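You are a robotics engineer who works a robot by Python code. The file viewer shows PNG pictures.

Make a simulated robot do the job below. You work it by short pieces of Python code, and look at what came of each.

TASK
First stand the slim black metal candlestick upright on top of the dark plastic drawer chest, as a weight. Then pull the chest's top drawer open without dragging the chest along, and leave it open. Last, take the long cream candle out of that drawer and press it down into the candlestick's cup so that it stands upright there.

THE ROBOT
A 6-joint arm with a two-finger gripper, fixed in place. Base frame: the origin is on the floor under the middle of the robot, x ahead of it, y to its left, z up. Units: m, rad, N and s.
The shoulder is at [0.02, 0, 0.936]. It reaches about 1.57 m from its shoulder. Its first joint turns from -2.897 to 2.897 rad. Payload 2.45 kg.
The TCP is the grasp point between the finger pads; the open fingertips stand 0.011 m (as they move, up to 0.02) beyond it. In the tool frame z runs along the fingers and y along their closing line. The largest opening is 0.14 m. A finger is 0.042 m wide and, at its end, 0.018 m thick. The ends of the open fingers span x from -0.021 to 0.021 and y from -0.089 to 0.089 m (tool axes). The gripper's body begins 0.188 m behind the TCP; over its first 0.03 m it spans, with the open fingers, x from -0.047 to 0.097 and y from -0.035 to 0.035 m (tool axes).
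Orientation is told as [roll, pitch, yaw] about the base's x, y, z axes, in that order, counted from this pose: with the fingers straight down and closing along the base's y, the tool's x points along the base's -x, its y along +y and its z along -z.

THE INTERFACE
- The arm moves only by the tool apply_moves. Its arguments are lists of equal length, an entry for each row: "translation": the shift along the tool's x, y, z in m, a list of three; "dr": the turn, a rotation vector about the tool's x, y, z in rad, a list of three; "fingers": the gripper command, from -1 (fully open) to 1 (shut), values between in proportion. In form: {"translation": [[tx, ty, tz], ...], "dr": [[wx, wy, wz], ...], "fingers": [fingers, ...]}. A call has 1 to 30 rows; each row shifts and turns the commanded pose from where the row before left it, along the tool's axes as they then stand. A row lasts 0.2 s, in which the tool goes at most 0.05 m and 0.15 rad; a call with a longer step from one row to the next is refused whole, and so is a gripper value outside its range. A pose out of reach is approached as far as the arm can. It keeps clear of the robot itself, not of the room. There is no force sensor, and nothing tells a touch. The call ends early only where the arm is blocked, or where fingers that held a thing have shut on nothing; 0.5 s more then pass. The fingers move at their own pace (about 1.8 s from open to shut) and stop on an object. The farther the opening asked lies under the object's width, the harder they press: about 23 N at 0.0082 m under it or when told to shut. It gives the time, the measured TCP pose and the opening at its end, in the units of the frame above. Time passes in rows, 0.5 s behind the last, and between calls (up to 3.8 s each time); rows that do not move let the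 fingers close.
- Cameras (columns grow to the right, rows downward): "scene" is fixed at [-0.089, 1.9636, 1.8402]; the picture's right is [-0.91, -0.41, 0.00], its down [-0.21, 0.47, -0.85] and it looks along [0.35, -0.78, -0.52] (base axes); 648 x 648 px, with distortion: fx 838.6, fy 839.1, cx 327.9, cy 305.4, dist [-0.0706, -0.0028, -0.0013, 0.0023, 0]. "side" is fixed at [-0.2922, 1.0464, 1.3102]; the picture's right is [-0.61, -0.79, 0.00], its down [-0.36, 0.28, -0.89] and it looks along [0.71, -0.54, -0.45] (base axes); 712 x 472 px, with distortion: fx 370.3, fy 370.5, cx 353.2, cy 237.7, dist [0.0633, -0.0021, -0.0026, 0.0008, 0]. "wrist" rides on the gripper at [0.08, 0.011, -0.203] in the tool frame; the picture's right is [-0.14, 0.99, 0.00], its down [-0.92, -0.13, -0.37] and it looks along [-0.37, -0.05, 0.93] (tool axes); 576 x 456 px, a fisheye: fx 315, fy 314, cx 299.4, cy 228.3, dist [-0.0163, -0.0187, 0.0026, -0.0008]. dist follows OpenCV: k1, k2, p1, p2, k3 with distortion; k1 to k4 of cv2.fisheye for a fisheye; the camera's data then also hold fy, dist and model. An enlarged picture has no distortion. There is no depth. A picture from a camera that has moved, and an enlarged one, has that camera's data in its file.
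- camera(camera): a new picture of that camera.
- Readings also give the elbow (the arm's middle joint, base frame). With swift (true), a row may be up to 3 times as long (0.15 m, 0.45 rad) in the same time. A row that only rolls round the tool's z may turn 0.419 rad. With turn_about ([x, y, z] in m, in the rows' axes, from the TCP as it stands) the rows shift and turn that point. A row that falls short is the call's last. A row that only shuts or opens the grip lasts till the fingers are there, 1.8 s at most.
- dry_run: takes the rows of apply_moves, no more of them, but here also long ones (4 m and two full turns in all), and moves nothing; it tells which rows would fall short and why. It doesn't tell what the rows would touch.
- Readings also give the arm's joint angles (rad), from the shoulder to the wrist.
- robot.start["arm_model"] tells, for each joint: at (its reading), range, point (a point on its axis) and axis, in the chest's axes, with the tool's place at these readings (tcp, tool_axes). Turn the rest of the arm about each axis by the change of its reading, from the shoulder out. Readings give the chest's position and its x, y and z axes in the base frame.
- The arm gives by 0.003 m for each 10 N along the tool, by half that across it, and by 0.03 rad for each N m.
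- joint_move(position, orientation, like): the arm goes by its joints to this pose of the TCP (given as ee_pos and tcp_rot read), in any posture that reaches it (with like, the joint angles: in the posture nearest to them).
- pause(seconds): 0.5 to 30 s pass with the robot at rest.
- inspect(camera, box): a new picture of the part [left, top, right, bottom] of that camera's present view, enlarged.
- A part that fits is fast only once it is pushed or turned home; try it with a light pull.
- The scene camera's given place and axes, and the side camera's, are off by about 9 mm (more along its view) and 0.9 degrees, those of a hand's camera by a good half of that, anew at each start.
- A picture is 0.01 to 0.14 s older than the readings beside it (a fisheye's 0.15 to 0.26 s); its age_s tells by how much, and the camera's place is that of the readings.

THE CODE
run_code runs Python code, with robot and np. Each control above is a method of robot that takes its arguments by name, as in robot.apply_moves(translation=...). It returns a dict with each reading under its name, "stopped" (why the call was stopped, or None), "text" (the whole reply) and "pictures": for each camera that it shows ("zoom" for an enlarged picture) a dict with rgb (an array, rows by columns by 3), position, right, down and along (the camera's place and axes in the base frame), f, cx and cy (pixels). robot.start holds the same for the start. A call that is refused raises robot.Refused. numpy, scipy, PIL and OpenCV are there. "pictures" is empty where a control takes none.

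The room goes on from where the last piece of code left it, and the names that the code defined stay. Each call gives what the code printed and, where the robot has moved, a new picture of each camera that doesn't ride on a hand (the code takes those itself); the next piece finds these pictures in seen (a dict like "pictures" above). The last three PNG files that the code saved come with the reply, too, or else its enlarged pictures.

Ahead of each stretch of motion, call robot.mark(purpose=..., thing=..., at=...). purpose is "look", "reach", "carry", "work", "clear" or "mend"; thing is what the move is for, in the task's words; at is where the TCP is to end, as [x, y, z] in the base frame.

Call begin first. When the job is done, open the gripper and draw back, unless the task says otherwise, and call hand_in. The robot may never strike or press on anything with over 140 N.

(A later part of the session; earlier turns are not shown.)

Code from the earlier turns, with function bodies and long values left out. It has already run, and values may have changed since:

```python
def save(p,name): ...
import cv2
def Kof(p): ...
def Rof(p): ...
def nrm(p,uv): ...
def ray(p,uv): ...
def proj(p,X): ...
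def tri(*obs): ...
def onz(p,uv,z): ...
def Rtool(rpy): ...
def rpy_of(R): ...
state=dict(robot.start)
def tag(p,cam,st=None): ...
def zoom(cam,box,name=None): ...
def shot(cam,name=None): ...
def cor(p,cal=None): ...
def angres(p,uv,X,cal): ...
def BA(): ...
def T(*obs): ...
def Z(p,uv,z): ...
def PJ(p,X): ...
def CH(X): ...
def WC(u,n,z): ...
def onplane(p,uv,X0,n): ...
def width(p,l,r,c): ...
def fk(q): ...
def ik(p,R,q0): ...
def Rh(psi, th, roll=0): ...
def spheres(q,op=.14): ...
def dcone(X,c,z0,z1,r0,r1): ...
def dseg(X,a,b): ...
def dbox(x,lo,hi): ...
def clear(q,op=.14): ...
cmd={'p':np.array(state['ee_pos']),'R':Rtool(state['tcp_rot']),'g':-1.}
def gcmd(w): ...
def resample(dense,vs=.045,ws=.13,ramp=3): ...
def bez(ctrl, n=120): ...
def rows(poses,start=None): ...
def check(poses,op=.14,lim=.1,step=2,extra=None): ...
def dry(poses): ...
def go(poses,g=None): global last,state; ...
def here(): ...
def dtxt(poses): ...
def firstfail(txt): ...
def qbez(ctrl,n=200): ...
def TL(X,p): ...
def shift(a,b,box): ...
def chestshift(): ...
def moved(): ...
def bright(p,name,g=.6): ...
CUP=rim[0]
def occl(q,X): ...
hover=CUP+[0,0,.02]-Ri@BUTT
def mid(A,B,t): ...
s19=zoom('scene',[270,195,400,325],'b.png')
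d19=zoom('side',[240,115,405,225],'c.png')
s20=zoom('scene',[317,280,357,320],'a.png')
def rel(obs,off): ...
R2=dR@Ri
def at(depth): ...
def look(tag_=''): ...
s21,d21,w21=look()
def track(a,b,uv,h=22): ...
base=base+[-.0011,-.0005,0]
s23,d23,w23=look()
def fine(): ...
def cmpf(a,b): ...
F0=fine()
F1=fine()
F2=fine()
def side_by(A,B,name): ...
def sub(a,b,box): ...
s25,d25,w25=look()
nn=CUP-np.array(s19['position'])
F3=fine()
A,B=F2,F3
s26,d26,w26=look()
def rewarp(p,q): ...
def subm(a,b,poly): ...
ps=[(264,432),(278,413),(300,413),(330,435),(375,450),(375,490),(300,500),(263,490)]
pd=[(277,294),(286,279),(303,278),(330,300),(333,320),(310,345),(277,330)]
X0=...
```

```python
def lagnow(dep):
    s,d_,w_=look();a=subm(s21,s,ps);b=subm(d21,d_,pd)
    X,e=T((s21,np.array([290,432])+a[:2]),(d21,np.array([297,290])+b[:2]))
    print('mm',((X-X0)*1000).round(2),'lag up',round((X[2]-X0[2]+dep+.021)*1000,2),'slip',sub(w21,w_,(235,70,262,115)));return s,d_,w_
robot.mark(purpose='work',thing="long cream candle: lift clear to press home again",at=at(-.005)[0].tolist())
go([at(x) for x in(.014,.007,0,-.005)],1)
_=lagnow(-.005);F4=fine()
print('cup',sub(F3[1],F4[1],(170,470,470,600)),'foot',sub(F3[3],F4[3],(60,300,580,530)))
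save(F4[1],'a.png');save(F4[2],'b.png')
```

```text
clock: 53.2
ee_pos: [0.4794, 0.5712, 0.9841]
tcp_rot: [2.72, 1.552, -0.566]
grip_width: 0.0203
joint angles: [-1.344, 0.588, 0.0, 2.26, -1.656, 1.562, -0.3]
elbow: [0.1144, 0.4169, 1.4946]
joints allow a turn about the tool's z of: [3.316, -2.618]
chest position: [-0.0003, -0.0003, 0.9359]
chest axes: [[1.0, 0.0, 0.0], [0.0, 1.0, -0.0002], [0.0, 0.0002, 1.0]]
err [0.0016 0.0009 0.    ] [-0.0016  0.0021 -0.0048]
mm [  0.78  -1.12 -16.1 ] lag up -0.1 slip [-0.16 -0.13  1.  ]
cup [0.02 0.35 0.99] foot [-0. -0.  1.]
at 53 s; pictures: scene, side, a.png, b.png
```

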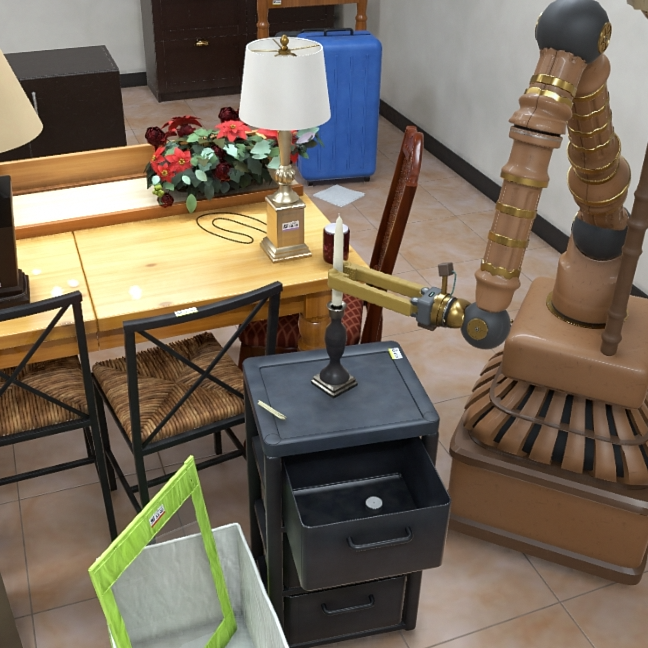

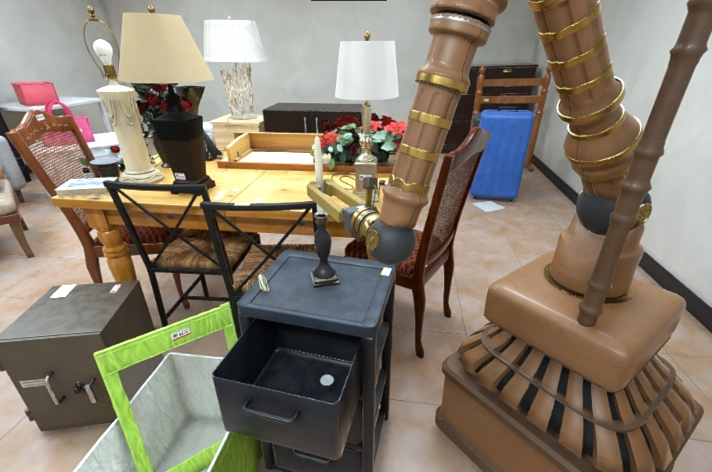

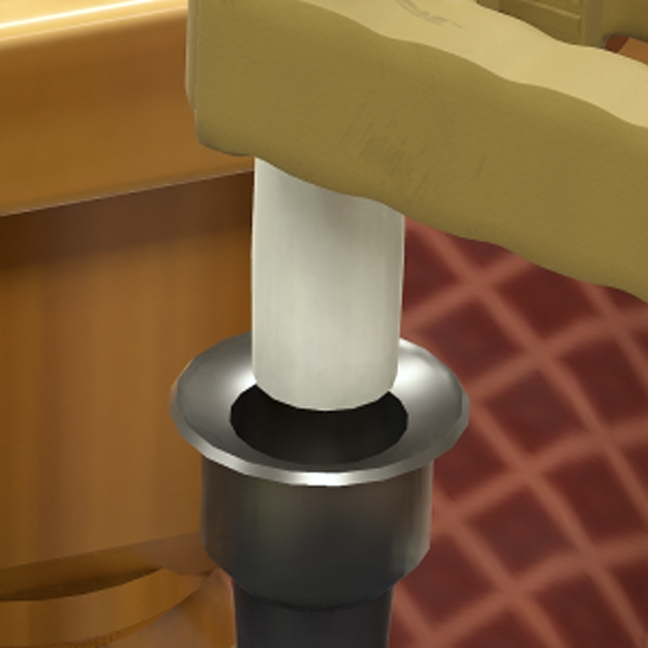

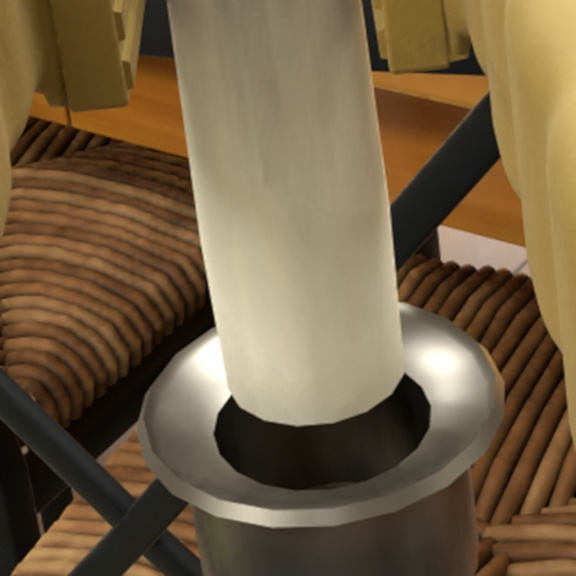

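```python
base=base+[.0005,0,0]
def settle():
    global state
    state=robot.pause(seconds=.5);print('settled',state['clock'],np.array(state['ee_pos'])-cmd['p'],state['grip_width'])
robot.mark(purpose='work',thing="long cream candle into the candlestick's cup",at=at(.0288)[0].tolist())
go([at(x) for x in(-.001,.005,.011,.016,.020,.023,.0255,.0275,.0288)],1);settle()
_=lagnow(.0288);F5=fine()
def cmp2(A,B): print('cup',sub(A[1],B[1],(170,470,470,600)),'foot',sub(A[3],B[3],(60,300,580,530)),'waist',sub(A[3],B[3],(215,5,440,200)),'finger',sub(A[1],B[1],(200,50,450,280)),'wristcup',sub(A[2],B[2],(170,285,420,440)),'wick',sub(A[0],B[0],(300,205,350,315)))
cmp2(F1,F5)
side_by(F1[1],F5[1],'a.png');side_by(F1[2],F5[2],'b.png');side_by(F1[0],F5[0],'c.png')
```

```text
clock: 55.2
ee_pos: [0.4787, 0.5706, 0.9568]
tcp_rot: [3.022, 1.546, -0.262]
grip_width: 0.0203
joint angles: [-1.344, 0.635, 0.0, 2.265, -1.658, 1.576, -0.243]
elbow: [0.1235, 0.4449, 1.47]
joints allow a turn about the tool's z of: [3.142, -2.618]
chest position: [-0.0004, -0.0004, 0.9359]
chest axes: [[1.0, 0.0, 0.0001], [0.0, 1.0, 0.0], [-0.0001, 0.0, 1.0]]
err [0.0004 0.0003 0.0065] [ 0.002  -0.006  -0.0027]
settled 55.7 [0.0006 0.0002 0.0064] 0.0203
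mm [  0.23  -1.17 -44.58] lag up 5.22 slip [0.9  0.17 0.99]
cup [ 0.08 -0.15  1.  ] foot [ 0.03 -0.03  1.  ] waist [ 0.01 -0.02  1.  ] finger [3.8  1.28 1.  ] wristcup [-1.39 -3.06  0.99] wick [ 4.67 -2.91  0.93]
at 56 s; pictures: scene, side, a.png, b.png, c.png
```

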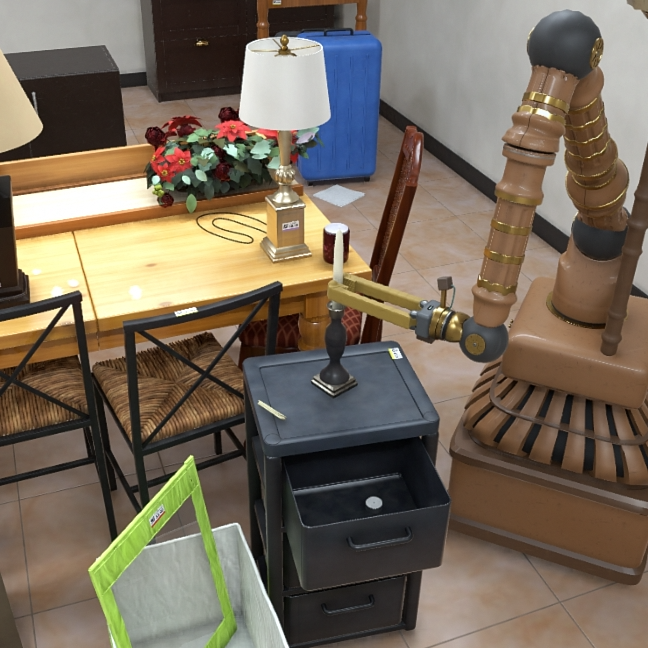

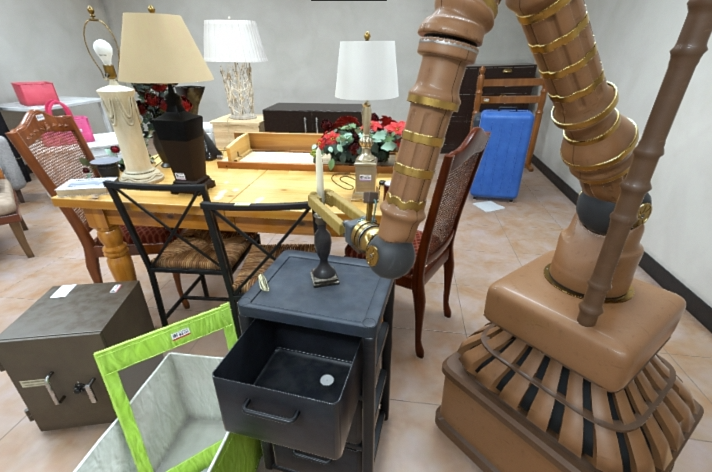

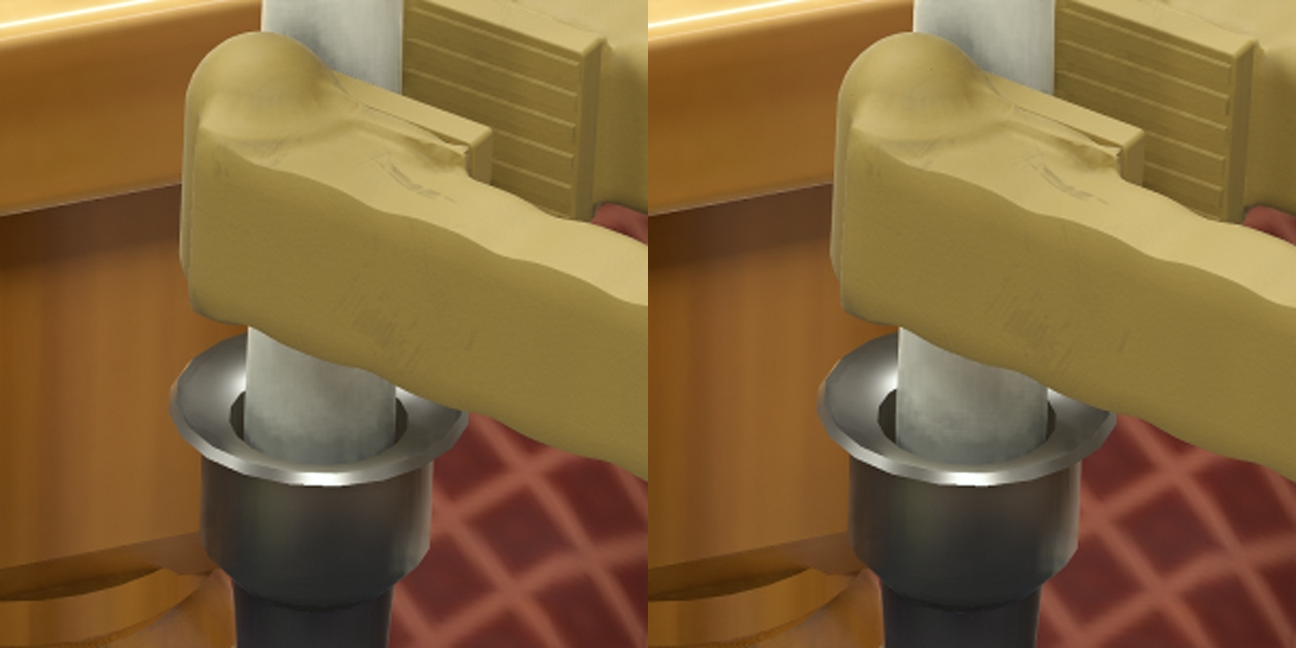

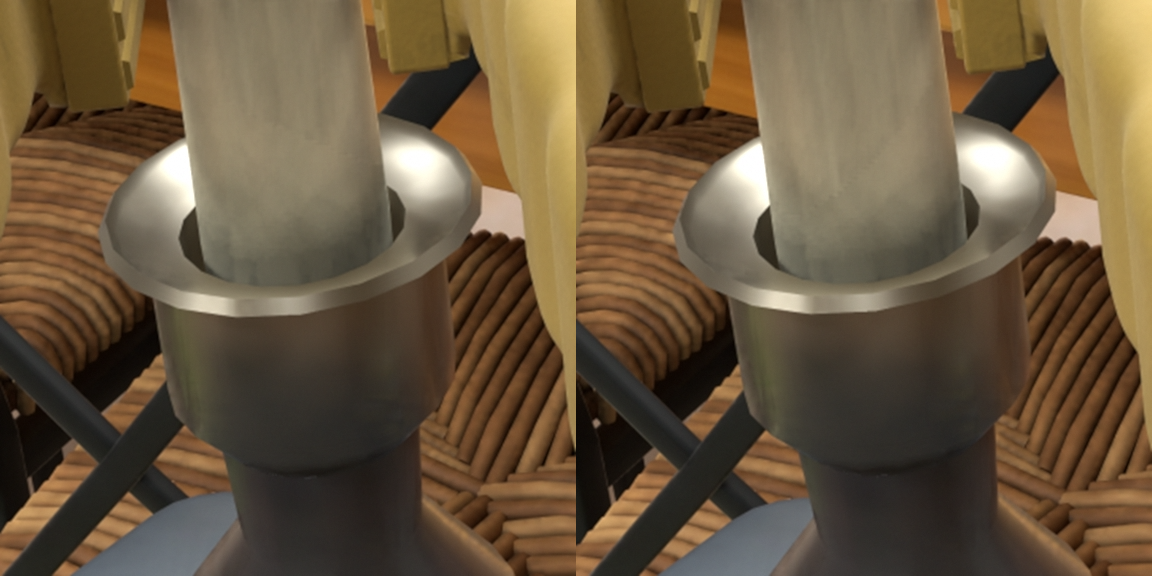

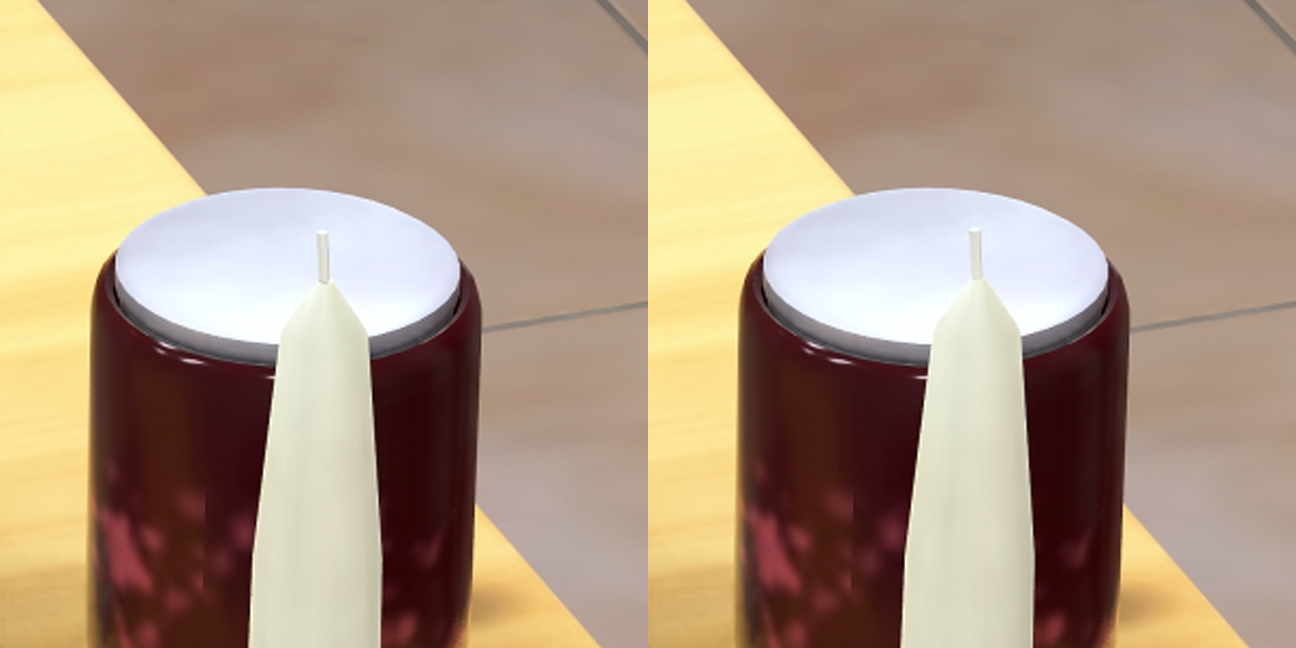

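```python
robot.mark(purpose='work',thing="long cream candle: light pull to try the fit",at=at(.0226)[0].tolist())
go([at(x) for x in(.026,.024,.0226)],1);settle()
_=lagnow(.0226);F6=fine();cmp2(F5,F6);D6=zoom('side',[296,205,347,239])
sd=np.array([np.cos(np.radians(68)),np.sin(np.radians(68)),0])
go([(at(.0226)[0]+sd*x,R2) for x in(.0006,.0012)],1);settle()
_=lagnow(.0226);F7=fine();cmp2(F6,F7);D7=zoom('side',[296,205,347,239]);print('side stem',sub(D6,D7,(260,290,460,460)))
side_by(F6[1],F7[1],'a.png');side_by(F6[2],F7[2],'b.png');side_by(D6,D7,'c.png')
```

```text
clock: 56.8
ee_pos: [0.48, 0.5703, 0.9565]
tcp_rot: [2.839, 1.551, -0.446]
grip_width: 0.0203
joint angles: [-1.342, 0.632, 0.0, 2.265, -1.658, 1.569, -0.25]
elbow: [0.1205, 0.4404, 1.4761]
joints allow a turn about the tool's z of: [3.142, -2.618]
chest position: [-0.0003, -0.0003, 0.9359]
chest axes: [[1.0, 0.0, 0.0], [0.0, 1.0, -0.0001], [0.0, 0.0001, 1.0]]
err [ 0.0017 -0.      0.    ] [-0.0001  0.0001 -0.0038]
settled 57.3 [0.0017 0.0001 0.    ] 0.0203
mm [  1.37  -1.69 -44.41] lag up -0.81 slip [0.93 0.02 1.  ]
cup [ 0.05 -0.01  1.  ] foot [ 0.08 -0.07  1.  ] waist [ 0.   -0.03  1.  ] finger [-4.62 -4.05  0.99] wristcup [-2.78  5.02  0.99] wick [-13.43  -3.58   0.93]
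clock: 57.7
ee_pos: [0.4788, 0.571, 0.957]
tcp_rot: [2.701, 1.549, -0.585]
grip_width: 0.0203
joint angles: [-1.344, 0.634, 0.0, 2.262, -1.656, 1.571, -0.255]
elbow: [0.1203, 0.4409, 1.4721]
joints allow a turn about the tool's z of: [3.142, -2.618]
chest position: [-0.0003, -0.0003, 0.9359]
chest axes: [[1.0, 0.0, 0.0], [0.0, 1.0, -0.0001], [0.0, 0.0001, 1.0]]
err [ 0.     -0.0004  0.0005] [-0.0035 -0.0002 -0.0048]
settled 58.2 [ 0.     -0.0003  0.0005] 0.0203
mm [  0.82  -0.76 -44.52] lag up -0.92 slip [0.9  0.01 1.  ]
cup [-0.1   0.11  1.  ] foot [-0.05  0.04  1.  ] waist [-0.01  0.02  1.  ] finger [-0.27  3.94  1.  ] wristcup [ 5.63 -2.9   1.  ] wick [-0.41  3.83  0.95]
side stem [-0.07 -0.02  1.  ]
at 58 s; pictures: scene, side, a.png, b.png, c.png
```

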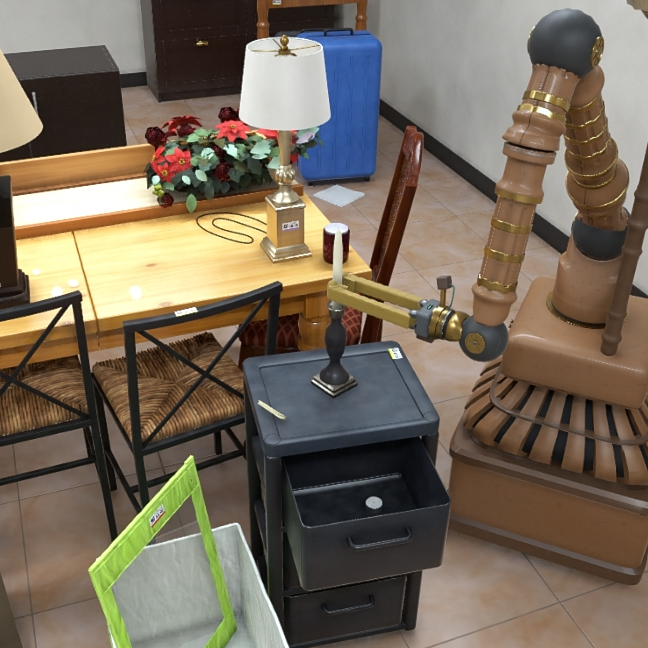

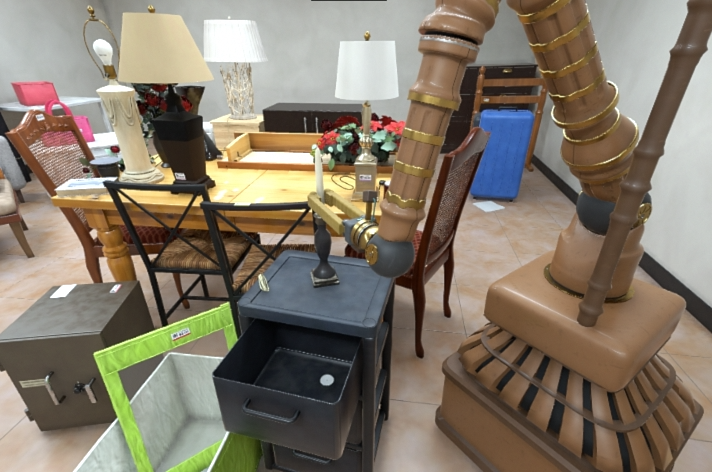

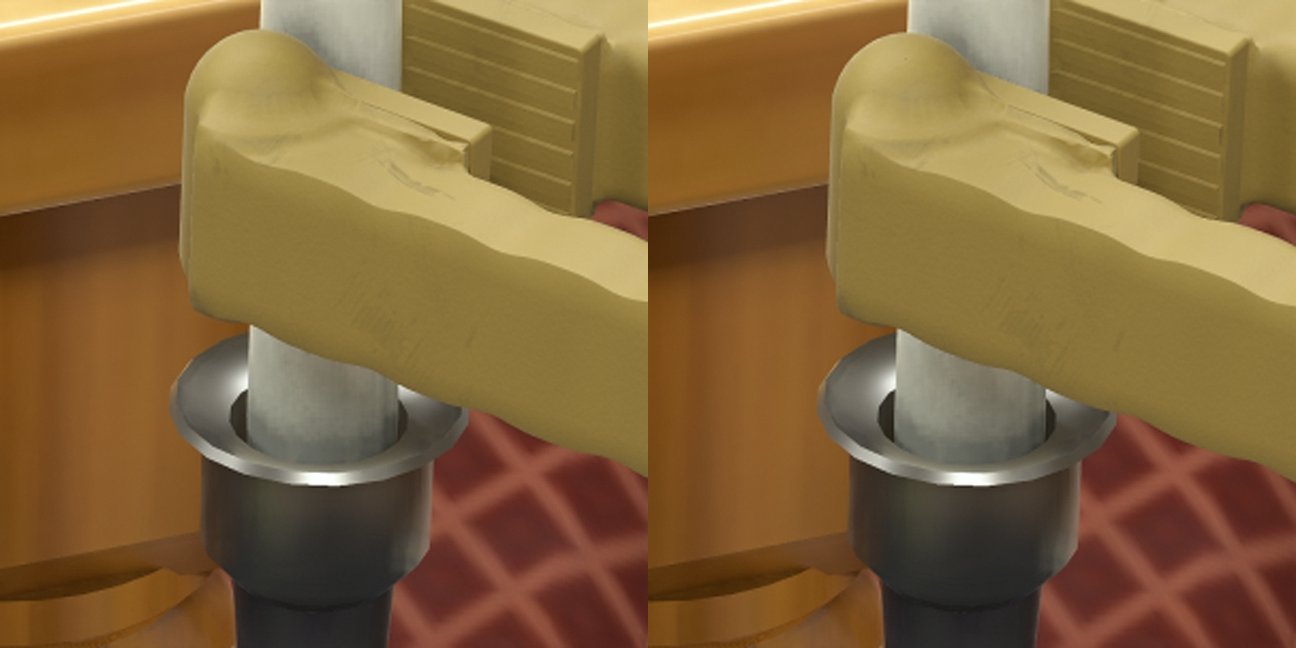

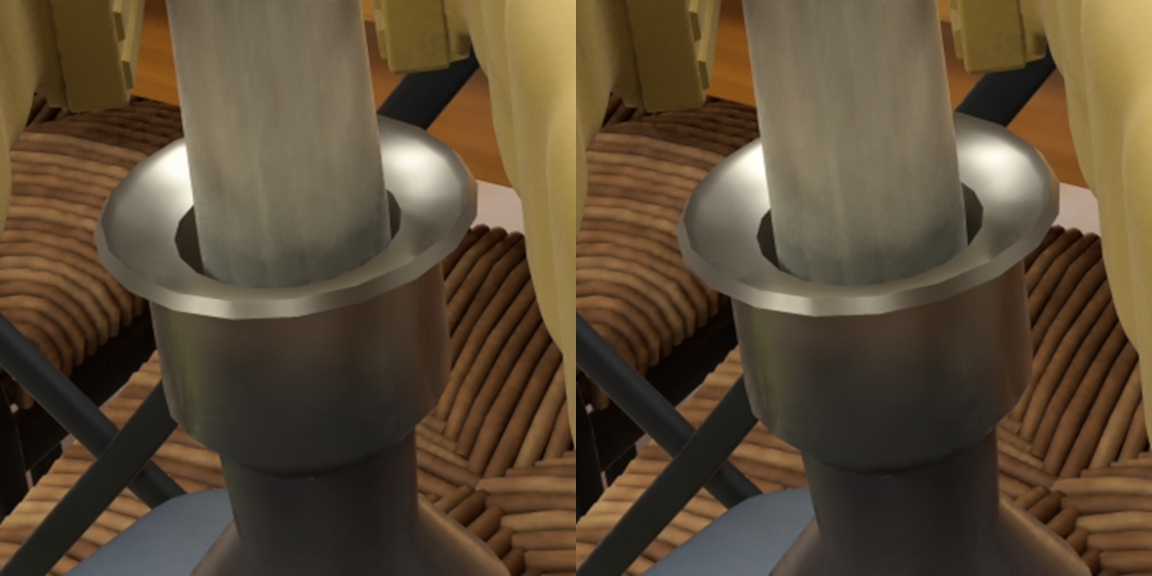

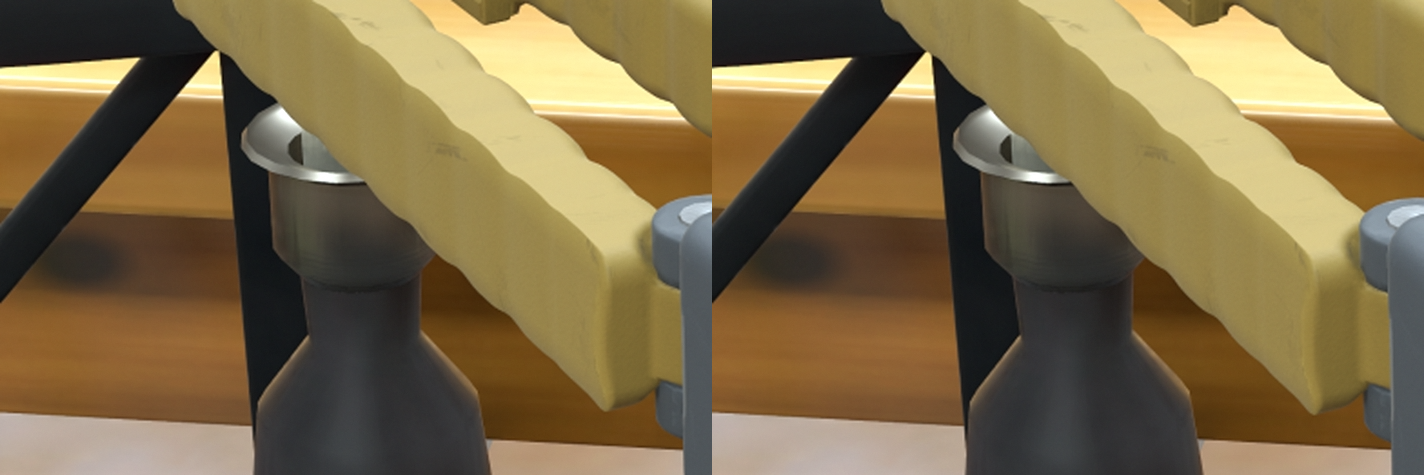

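```python
from scipy.ndimage import gaussian_filter
def lk(a,b,box):
    l,t,r,bb=box
    f=lambda p:(lambda g:gaussian_filter(g,1.5)-gaussian_filter(g,6))(np.log(np.asarray(p['rgb']).astype(float).mean(2)+8))
    A=f(a);B=f(b);gy,gx=np.gradient((A+B)/2);s=np.s_[t:bb,l:r]
    M=np.c_[-gx[s].ravel(),-gy[s].ravel(),(A+B)[s].ravel()];x=np.linalg.lstsq(M,(B-A)[s].ravel(),rcond=None)[0];return x[:2].round(3)
for n,F in(('F0 press20',F0),('F1 press27',F1),('F2 pull1',F2),('F3 pull2',F3),('F5 press38',F5),('F6 neutral',F6),('F7 side',F7)):
    print(n,'foot',lk(F4[3],F[3],(60,300,580,530)),'waist',lk(F4[3],F[3],(215,5,440,200)),'chest edge',lk(F4[3],F[3],(450,10,640,100)),lk(F4[3],F[3],(5,70,220,150)),'neck',lk(F4[1],F[1],(190,520,450,645)),'bg',lk(F4[1],F[1],(5,5,160,250)))
def edges(p,v,ul,ur):
    g=np.asarray(p['rgb']).astype(float).mean(2)[v-3:v+4].mean(0);d=np.abs(np.gradient(gaussian_filter(g,1.)));o=[]
    for u in(ul,ur):
        i=d[u-8:u+9].argmax()+u-8;o.append(i+.5*(d[i-1]-d[i+1])/(d[i-1]-2*d[i]+d[i+1]))
    return np.array(o)
for n,F in(('F0',F0),('F1',F1),('F2',F2),('F3',F3),('F5',F5),('F6',F6),('F7',F7)):
    c=sub(F1[2],F[2],(170,285,420,440));e=edges(F[1],412,247,397)
    el=edges(F[2],int(235+c[1]),198,198)[0];er=edges(F[2],int(215+c[1]),389,389)[0]
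    print(n,'scene off mm',round((e.mean()-319.5)/6.87,2),'wrist off mm',round(((el+er)/2-292.5-c[0])/8.8,2),'wick',sub(F1[0],F[0],(300,205,350,315)))
print(PJ(F1[0],CUP+[0,0,.18]))
```

```text
F0 press20 foot [-0.009  0.023] waist [-0.032  0.012] chest edge [-0.051  0.005] [ 0.02  -0.005] neck [-0.026  0.001] bg [ 0.038 -0.007]
F1 press27 foot [-0.033  0.059] waist [-0.062  0.039] chest edge [-0.089  0.019] [ 0.023 -0.014] neck [-0.045  0.046] bg [-0.038  0.012]
F2 pull1 foot [-0.001 -0.   ] waist [-0.01  -0.001] chest edge [-0.009  0.013] [ 0.003 -0.011] neck [ 0.025 -0.034] bg [ 0.046 -0.009]
F3 pull2 foot [0. 0.] waist [-0.011 -0.004] chest edge [-0.031  0.015] [ 0.034 -0.008] neck [ 0.02  -0.006] bg [0.024 0.006]
F5 press38 foot [-0.041  0.024] waist [-0.051  0.011] chest edge [-0.11   0.025] [ 0.029 -0.011] neck [-0.029 -0.086] bg [ 0.051 -0.005]
F6 neutral foot [-0.028 -0.05 ] waist [-0.042 -0.019] chest edge [-0.058  0.02 ] [ 0.039 -0.016] neck [-0.024 -0.091] bg [ 0.055 -0.003]
F7 side foot [-0.041 -0.014] waist [-0.056 -0.001] chest edge [-0.081  0.02 ] [ 0.031 -0.013] neck [-0.032  0.   ] bg [ 0.04  -0.005]
F0 scene off mm -0.04 wrist off mm 0.25 wick [-4.38 -2.    0.95]
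F1 scene off mm -0.01 wrist off mm 0.24 wick [-0.  0.  1.]
F2 scene off mm 0.26 wrist off mm 0.25 wick [-2.05 -9.27  0.93]
F3 scene off mm 0.61 wrist off mm -0.1 wick [  2.31 -11.     0.61]
F5 scene off mm 0.55 wrist off mm 0.17 wick [ 4.67 -2.91  0.93]
F6 scene off mm 0.37 wrist off mm 0.61 wick [-8.62 -6.79  0.94]
F7 scene off mm 0.29 wrist off mm -0.09 wick [-9.16 -3.14  0.93]
[323.2831 280.7401]
at 58 s; pictures: none, as the robot has not moved
```

```python
base=base+sd*.0012
robot.mark(purpose='work',thing="long cream candle: light pull to try the fit",at=at(.0216)[0].tolist())
go([at(.0221),at(.0216)],1);settle()
_=lagnow(.0216);F8=fine();cmp2(F7,F8)
def loads(F): print('foot',lk(F4[3],F[3],(60,300,580,530)),'waist',lk(F4[3],F[3],(215,5,440,200)),'neck',lk(F4[1],F[1],(190,520,450,645)))
loads(F8)
side_by(F7[1],F8[1],'a.png');side_by(F7[2],F8[2],'b.png')
```

```text
clock: 58.9
ee_pos: [0.4786, 0.5727, 0.9565]
tcp_rot: [2.707, 1.551, -0.579]
grip_width: 0.0203
joint angles: [-1.344, 0.63, 0.0, 2.26, -1.655, 1.567, -0.257]
elbow: [0.1204, 0.4377, 1.4746]
joints allow a turn about the tool's z of: [3.142, -2.618]
chest position: [-0.0003, -0.0003, 0.9359]
chest axes: [[1.0, 0.0, 0.0], [0.0, 1.0, -0.0002], [0.0, 0.0002, 1.0]]
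err [-0.0002  0.0013 -0.001 ] [-0.0023  0.0014 -0.0048]
settled 59.4 [-0.0001  0.0013 -0.0009] 0.0203
mm [  0.94   0.23 -43.73] lag up -1.13 slip [ 0.88 -0.11  0.99]
cup [ 0.05 -0.06  1.  ] foot [ 0.02 -0.02  1.  ] waist [ 0.01 -0.01  1.  ] finger [-0.42 -0.11  1.  ] wristcup [11.1   1.07  0.99] wick [-2.02 -1.35  0.97]
foot [-0.033 -0.027] waist [-0.038 -0.012] neck [-0.012 -0.066]
at 59 s; pictures: scene, side, a.png, b.png
```

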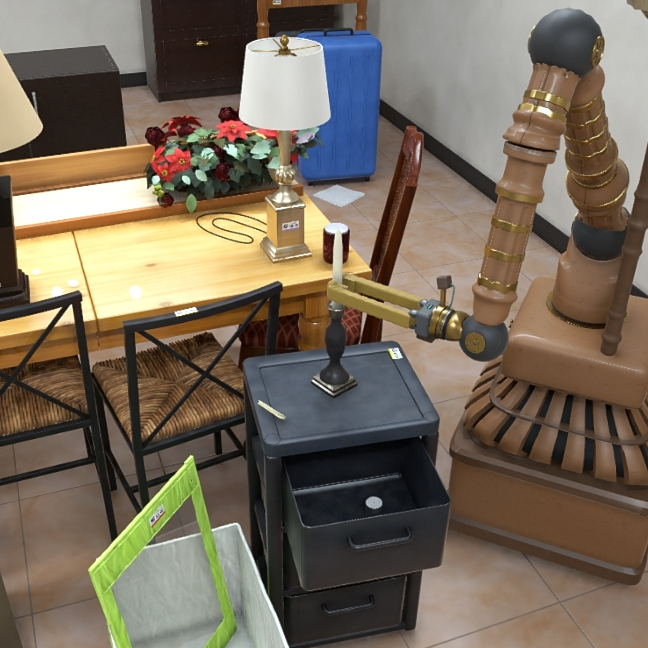

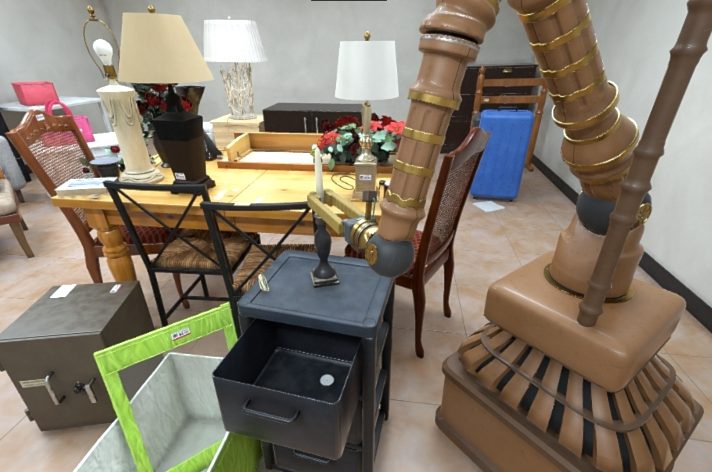

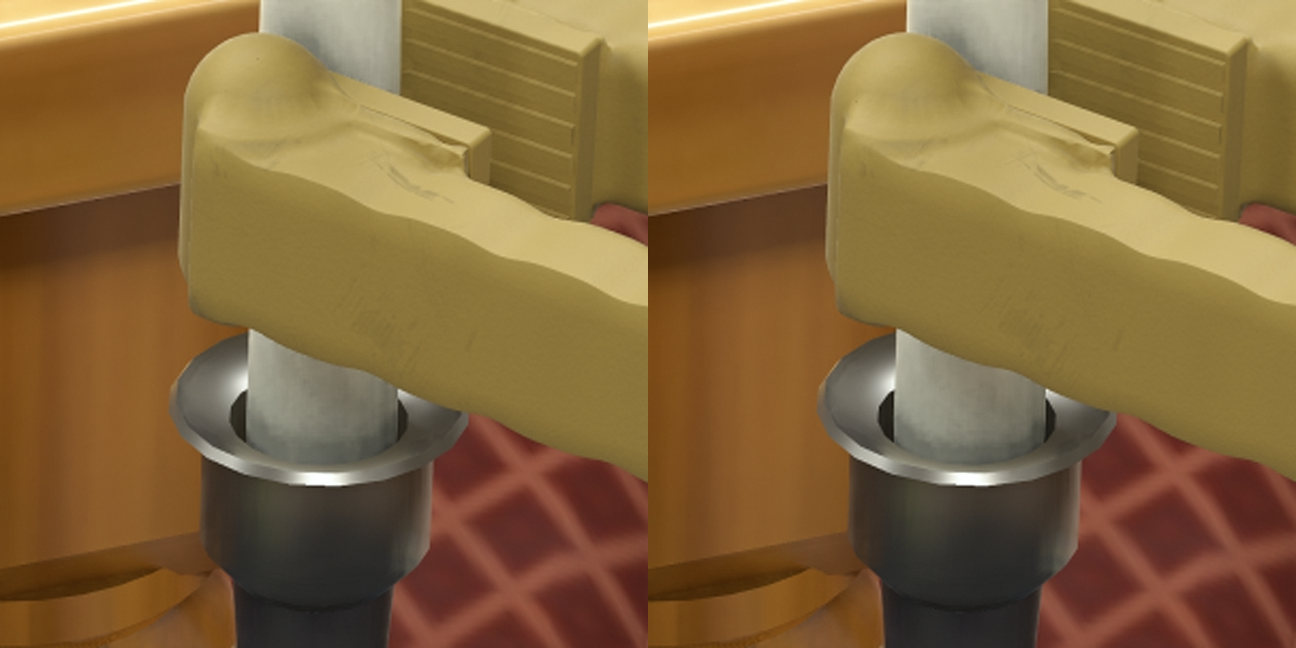

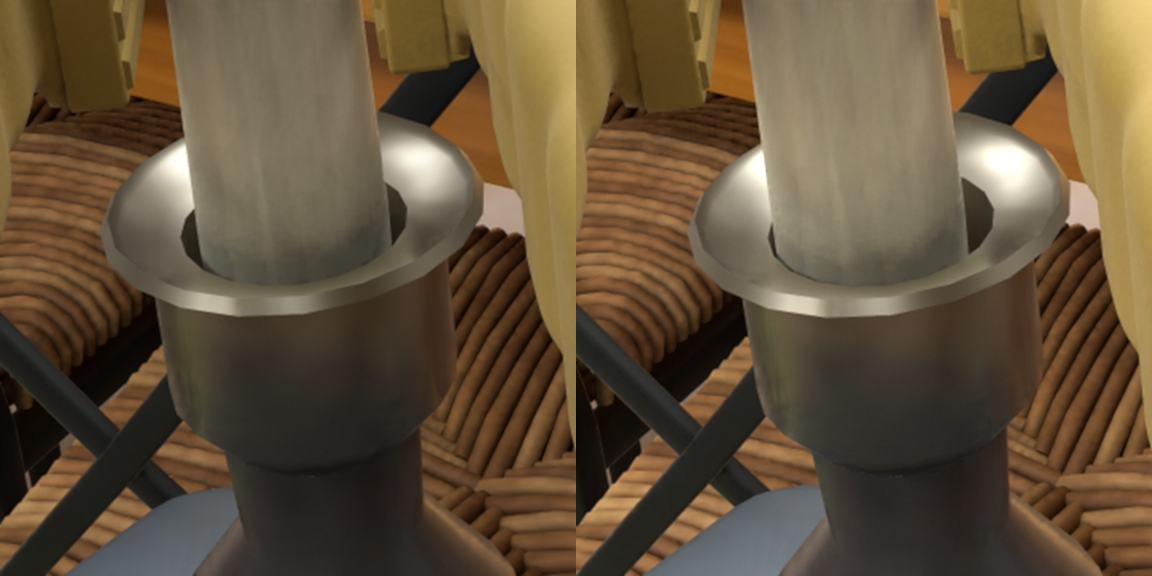

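```python
old=base.copy();base=base-sd*.0012+[.0003,.0002,0]
robot.mark(purpose='work',thing="long cream candle: lift clear to press home again",at=at(-.012)[0].tolist())
go([at(x) for x in(.017,.008,-.002,-.009,-.012)],1)
robot.mark(purpose='work',thing="long cream candle into the candlestick's cup",at=at(.0305)[0].tolist())
go([at(x) for x in(-.008,-.001,.006,.012,.016,.019,.021,.023,.025,.027,.029,.0305)],1);settle()
_=lagnow(.0305);F9=fine();cmp2(F5,F9);loads(F9)
def offs(F):
    c=sub(F1[2],F[2],(170,285,420,440));e=edges(F[1],412,247,397)
    el=edges(F[2],int(235+c[1]),198,198)[0];er=edges(F[2],int(215+c[1]),389,389)[0]
    print('scene off mm',round((e.mean()-319.5)/6.87,2),'wrist off mm',round(((el+er)/2-292.5-c[0])/8.8,2),'wick',sub(F1[0],F[0],(300,205,350,315)))
offs(F9)
side_by(F5[1],F9[1],'a.png');side_by(F5[2],F9[2],'b.png');side_by(F5[0],F9[0],'c.png')
```

```text
clock: 60.7
ee_pos: [0.478, 0.5705, 0.9926]
tcp_rot: [2.725, 1.552, -0.565]
grip_width: 0.0203
joint angles: [-1.344, 0.578, 0.0, 2.26, -1.655, 1.562, -0.311]
elbow: [0.1139, 0.4092, 1.4948]
joints allow a turn about the tool's z of: [3.316, -2.618]
chest position: [-0.0003, -0.0003, 0.9359]
chest axes: [[1.0, 0.0, 0.0], [0.0, 1.0, -0.0001], [0.0, 0.0001, 1.0]]
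err [-0.0006 -0.      0.0015] [-0.0015  0.002  -0.0088]
clock: 63.4
ee_pos: [0.4796, 0.5713, 0.956]
tcp_rot: [2.947, 1.54, -0.337]
grip_width: 0.021
joint angles: [-1.342, 0.639, 0.0, 2.262, -1.66, 1.58, -0.244]
elbow: [0.1243, 0.4469, 1.4682]
joints allow a turn about the tool's z of: [3.142, -2.618]
chest position: [-0.0004, -0.0004, 0.9359]
chest axes: [[1.0, 0.0, 0.0001], [0.0, 1.0, 0.0], [-0.0001, 0.0, 1.0]]
err [0.001  0.0008 0.0074] [-0.0017 -0.0111 -0.0027]
settled 63.9 [0.001  0.0009 0.0074] 0.021
mm [  1.    -0.57 -45.76] lag up 5.74 slip [-0.84 -1.81  0.99]
cup [-0.13  0.2   1.  ] foot [-0.07  0.06  1.  ] waist [-0.01  0.03  1.  ] finger [-6.86  6.91  1.  ] wristcup [ 6.04 -3.9   1.  ] wick [-6.61  5.22  0.94]
foot [-0.045  0.088] waist [-0.061  0.055] neck [-0.025  0.108]
scene off mm 0.69 wrist off mm -0.43 wick [-1.92  2.13  0.97]
at 64 s; pictures: scene, side, a.png, b.png, c.png
```

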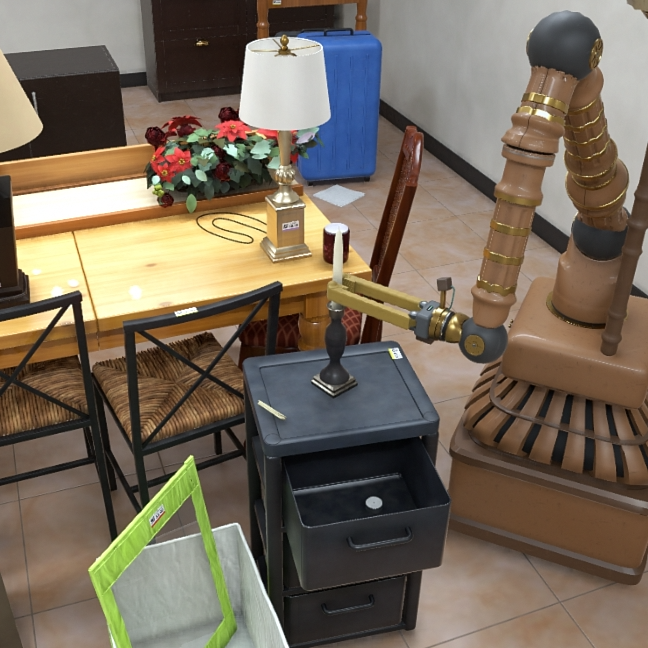

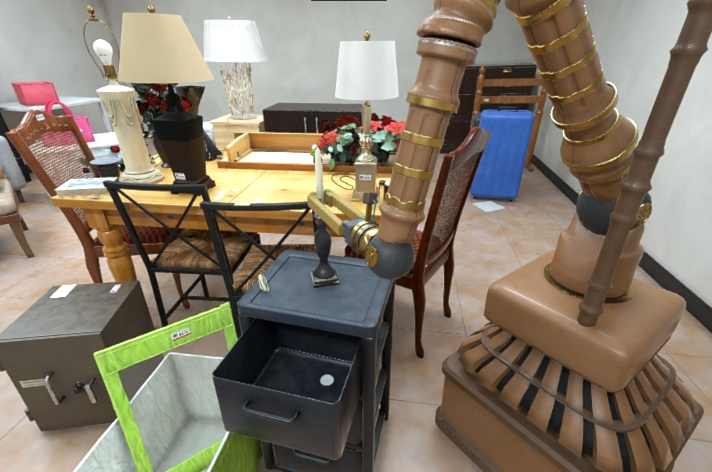

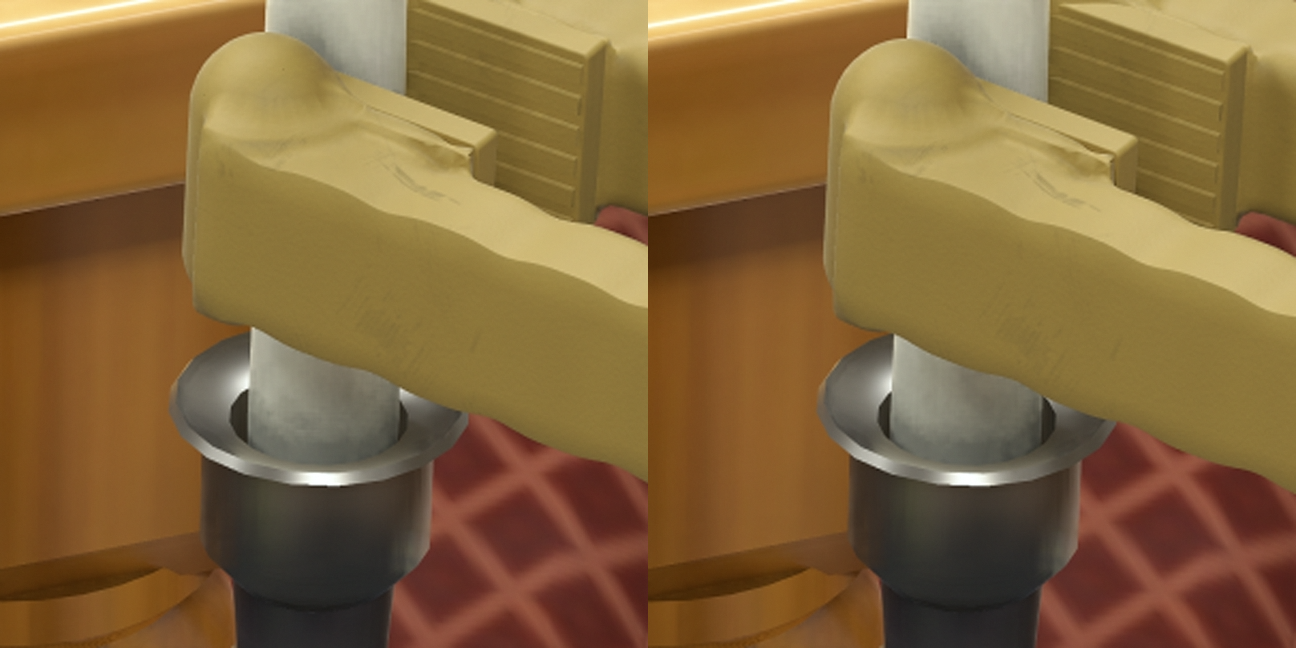

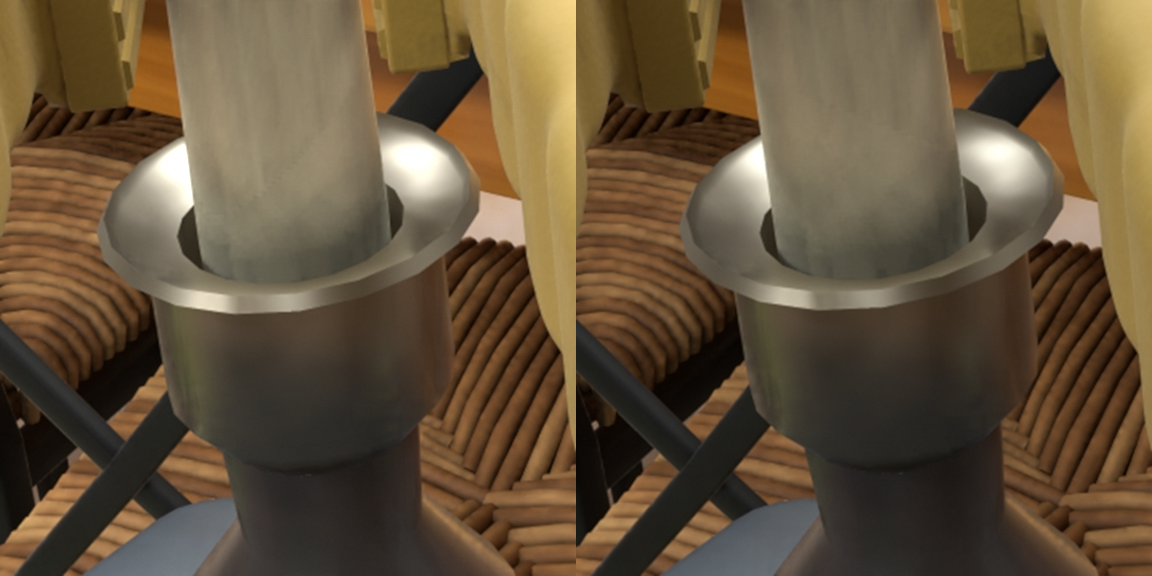

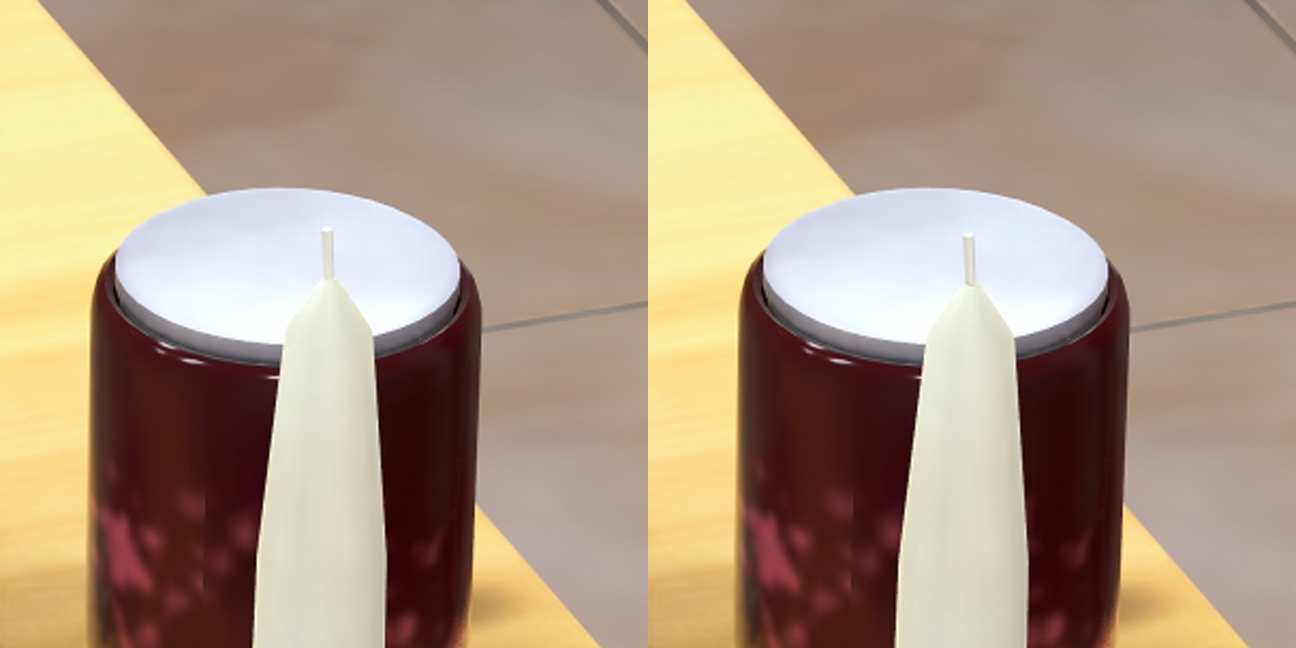

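```python
robot.mark(purpose='clear',thing='long cream candle',at=at(.0262)[0].tolist())
go([at(.028),at(.0262),at(.0262)],[1,1,gcmd(.06)]);settle()
F10=fine();print('wick',sub(F9[0],F10[0],(300,205,350,315)))
side_by(F9[1],F10[1],'a.png');side_by(F9[2],F10[2],'b.png');side_by(F9[0],F10[0],'c.png')
```

```text
clock: 65.4
ee_pos: [0.4805, 0.5714, 0.953]
tcp_rot: [2.604, 1.553, -0.682]
grip_width: 0.0597
joint angles: [-1.342, 0.637, 0.0, 2.262, -1.656, 1.566, -0.25]
elbow: [0.1236, 0.4445, 1.4687]
joints allow a turn about the tool's z of: [3.142, -2.618]
chest position: [-0.0003, -0.0003, 0.9359]
chest axes: [[1.0, 0.0, 0.0], [0.0, 1.0, -0.0001], [0.0, 0.0001, 1.0]]
err [0.0019 0.0009 0.0001] [-0.0027  0.0041 -0.0048]
settled 65.9 [0.0019 0.001  0.0002] 0.0597
wick [-0.3  -3.19  0.96]
at 66 s; pictures: scene, side, a.png, b.png, c.png
```

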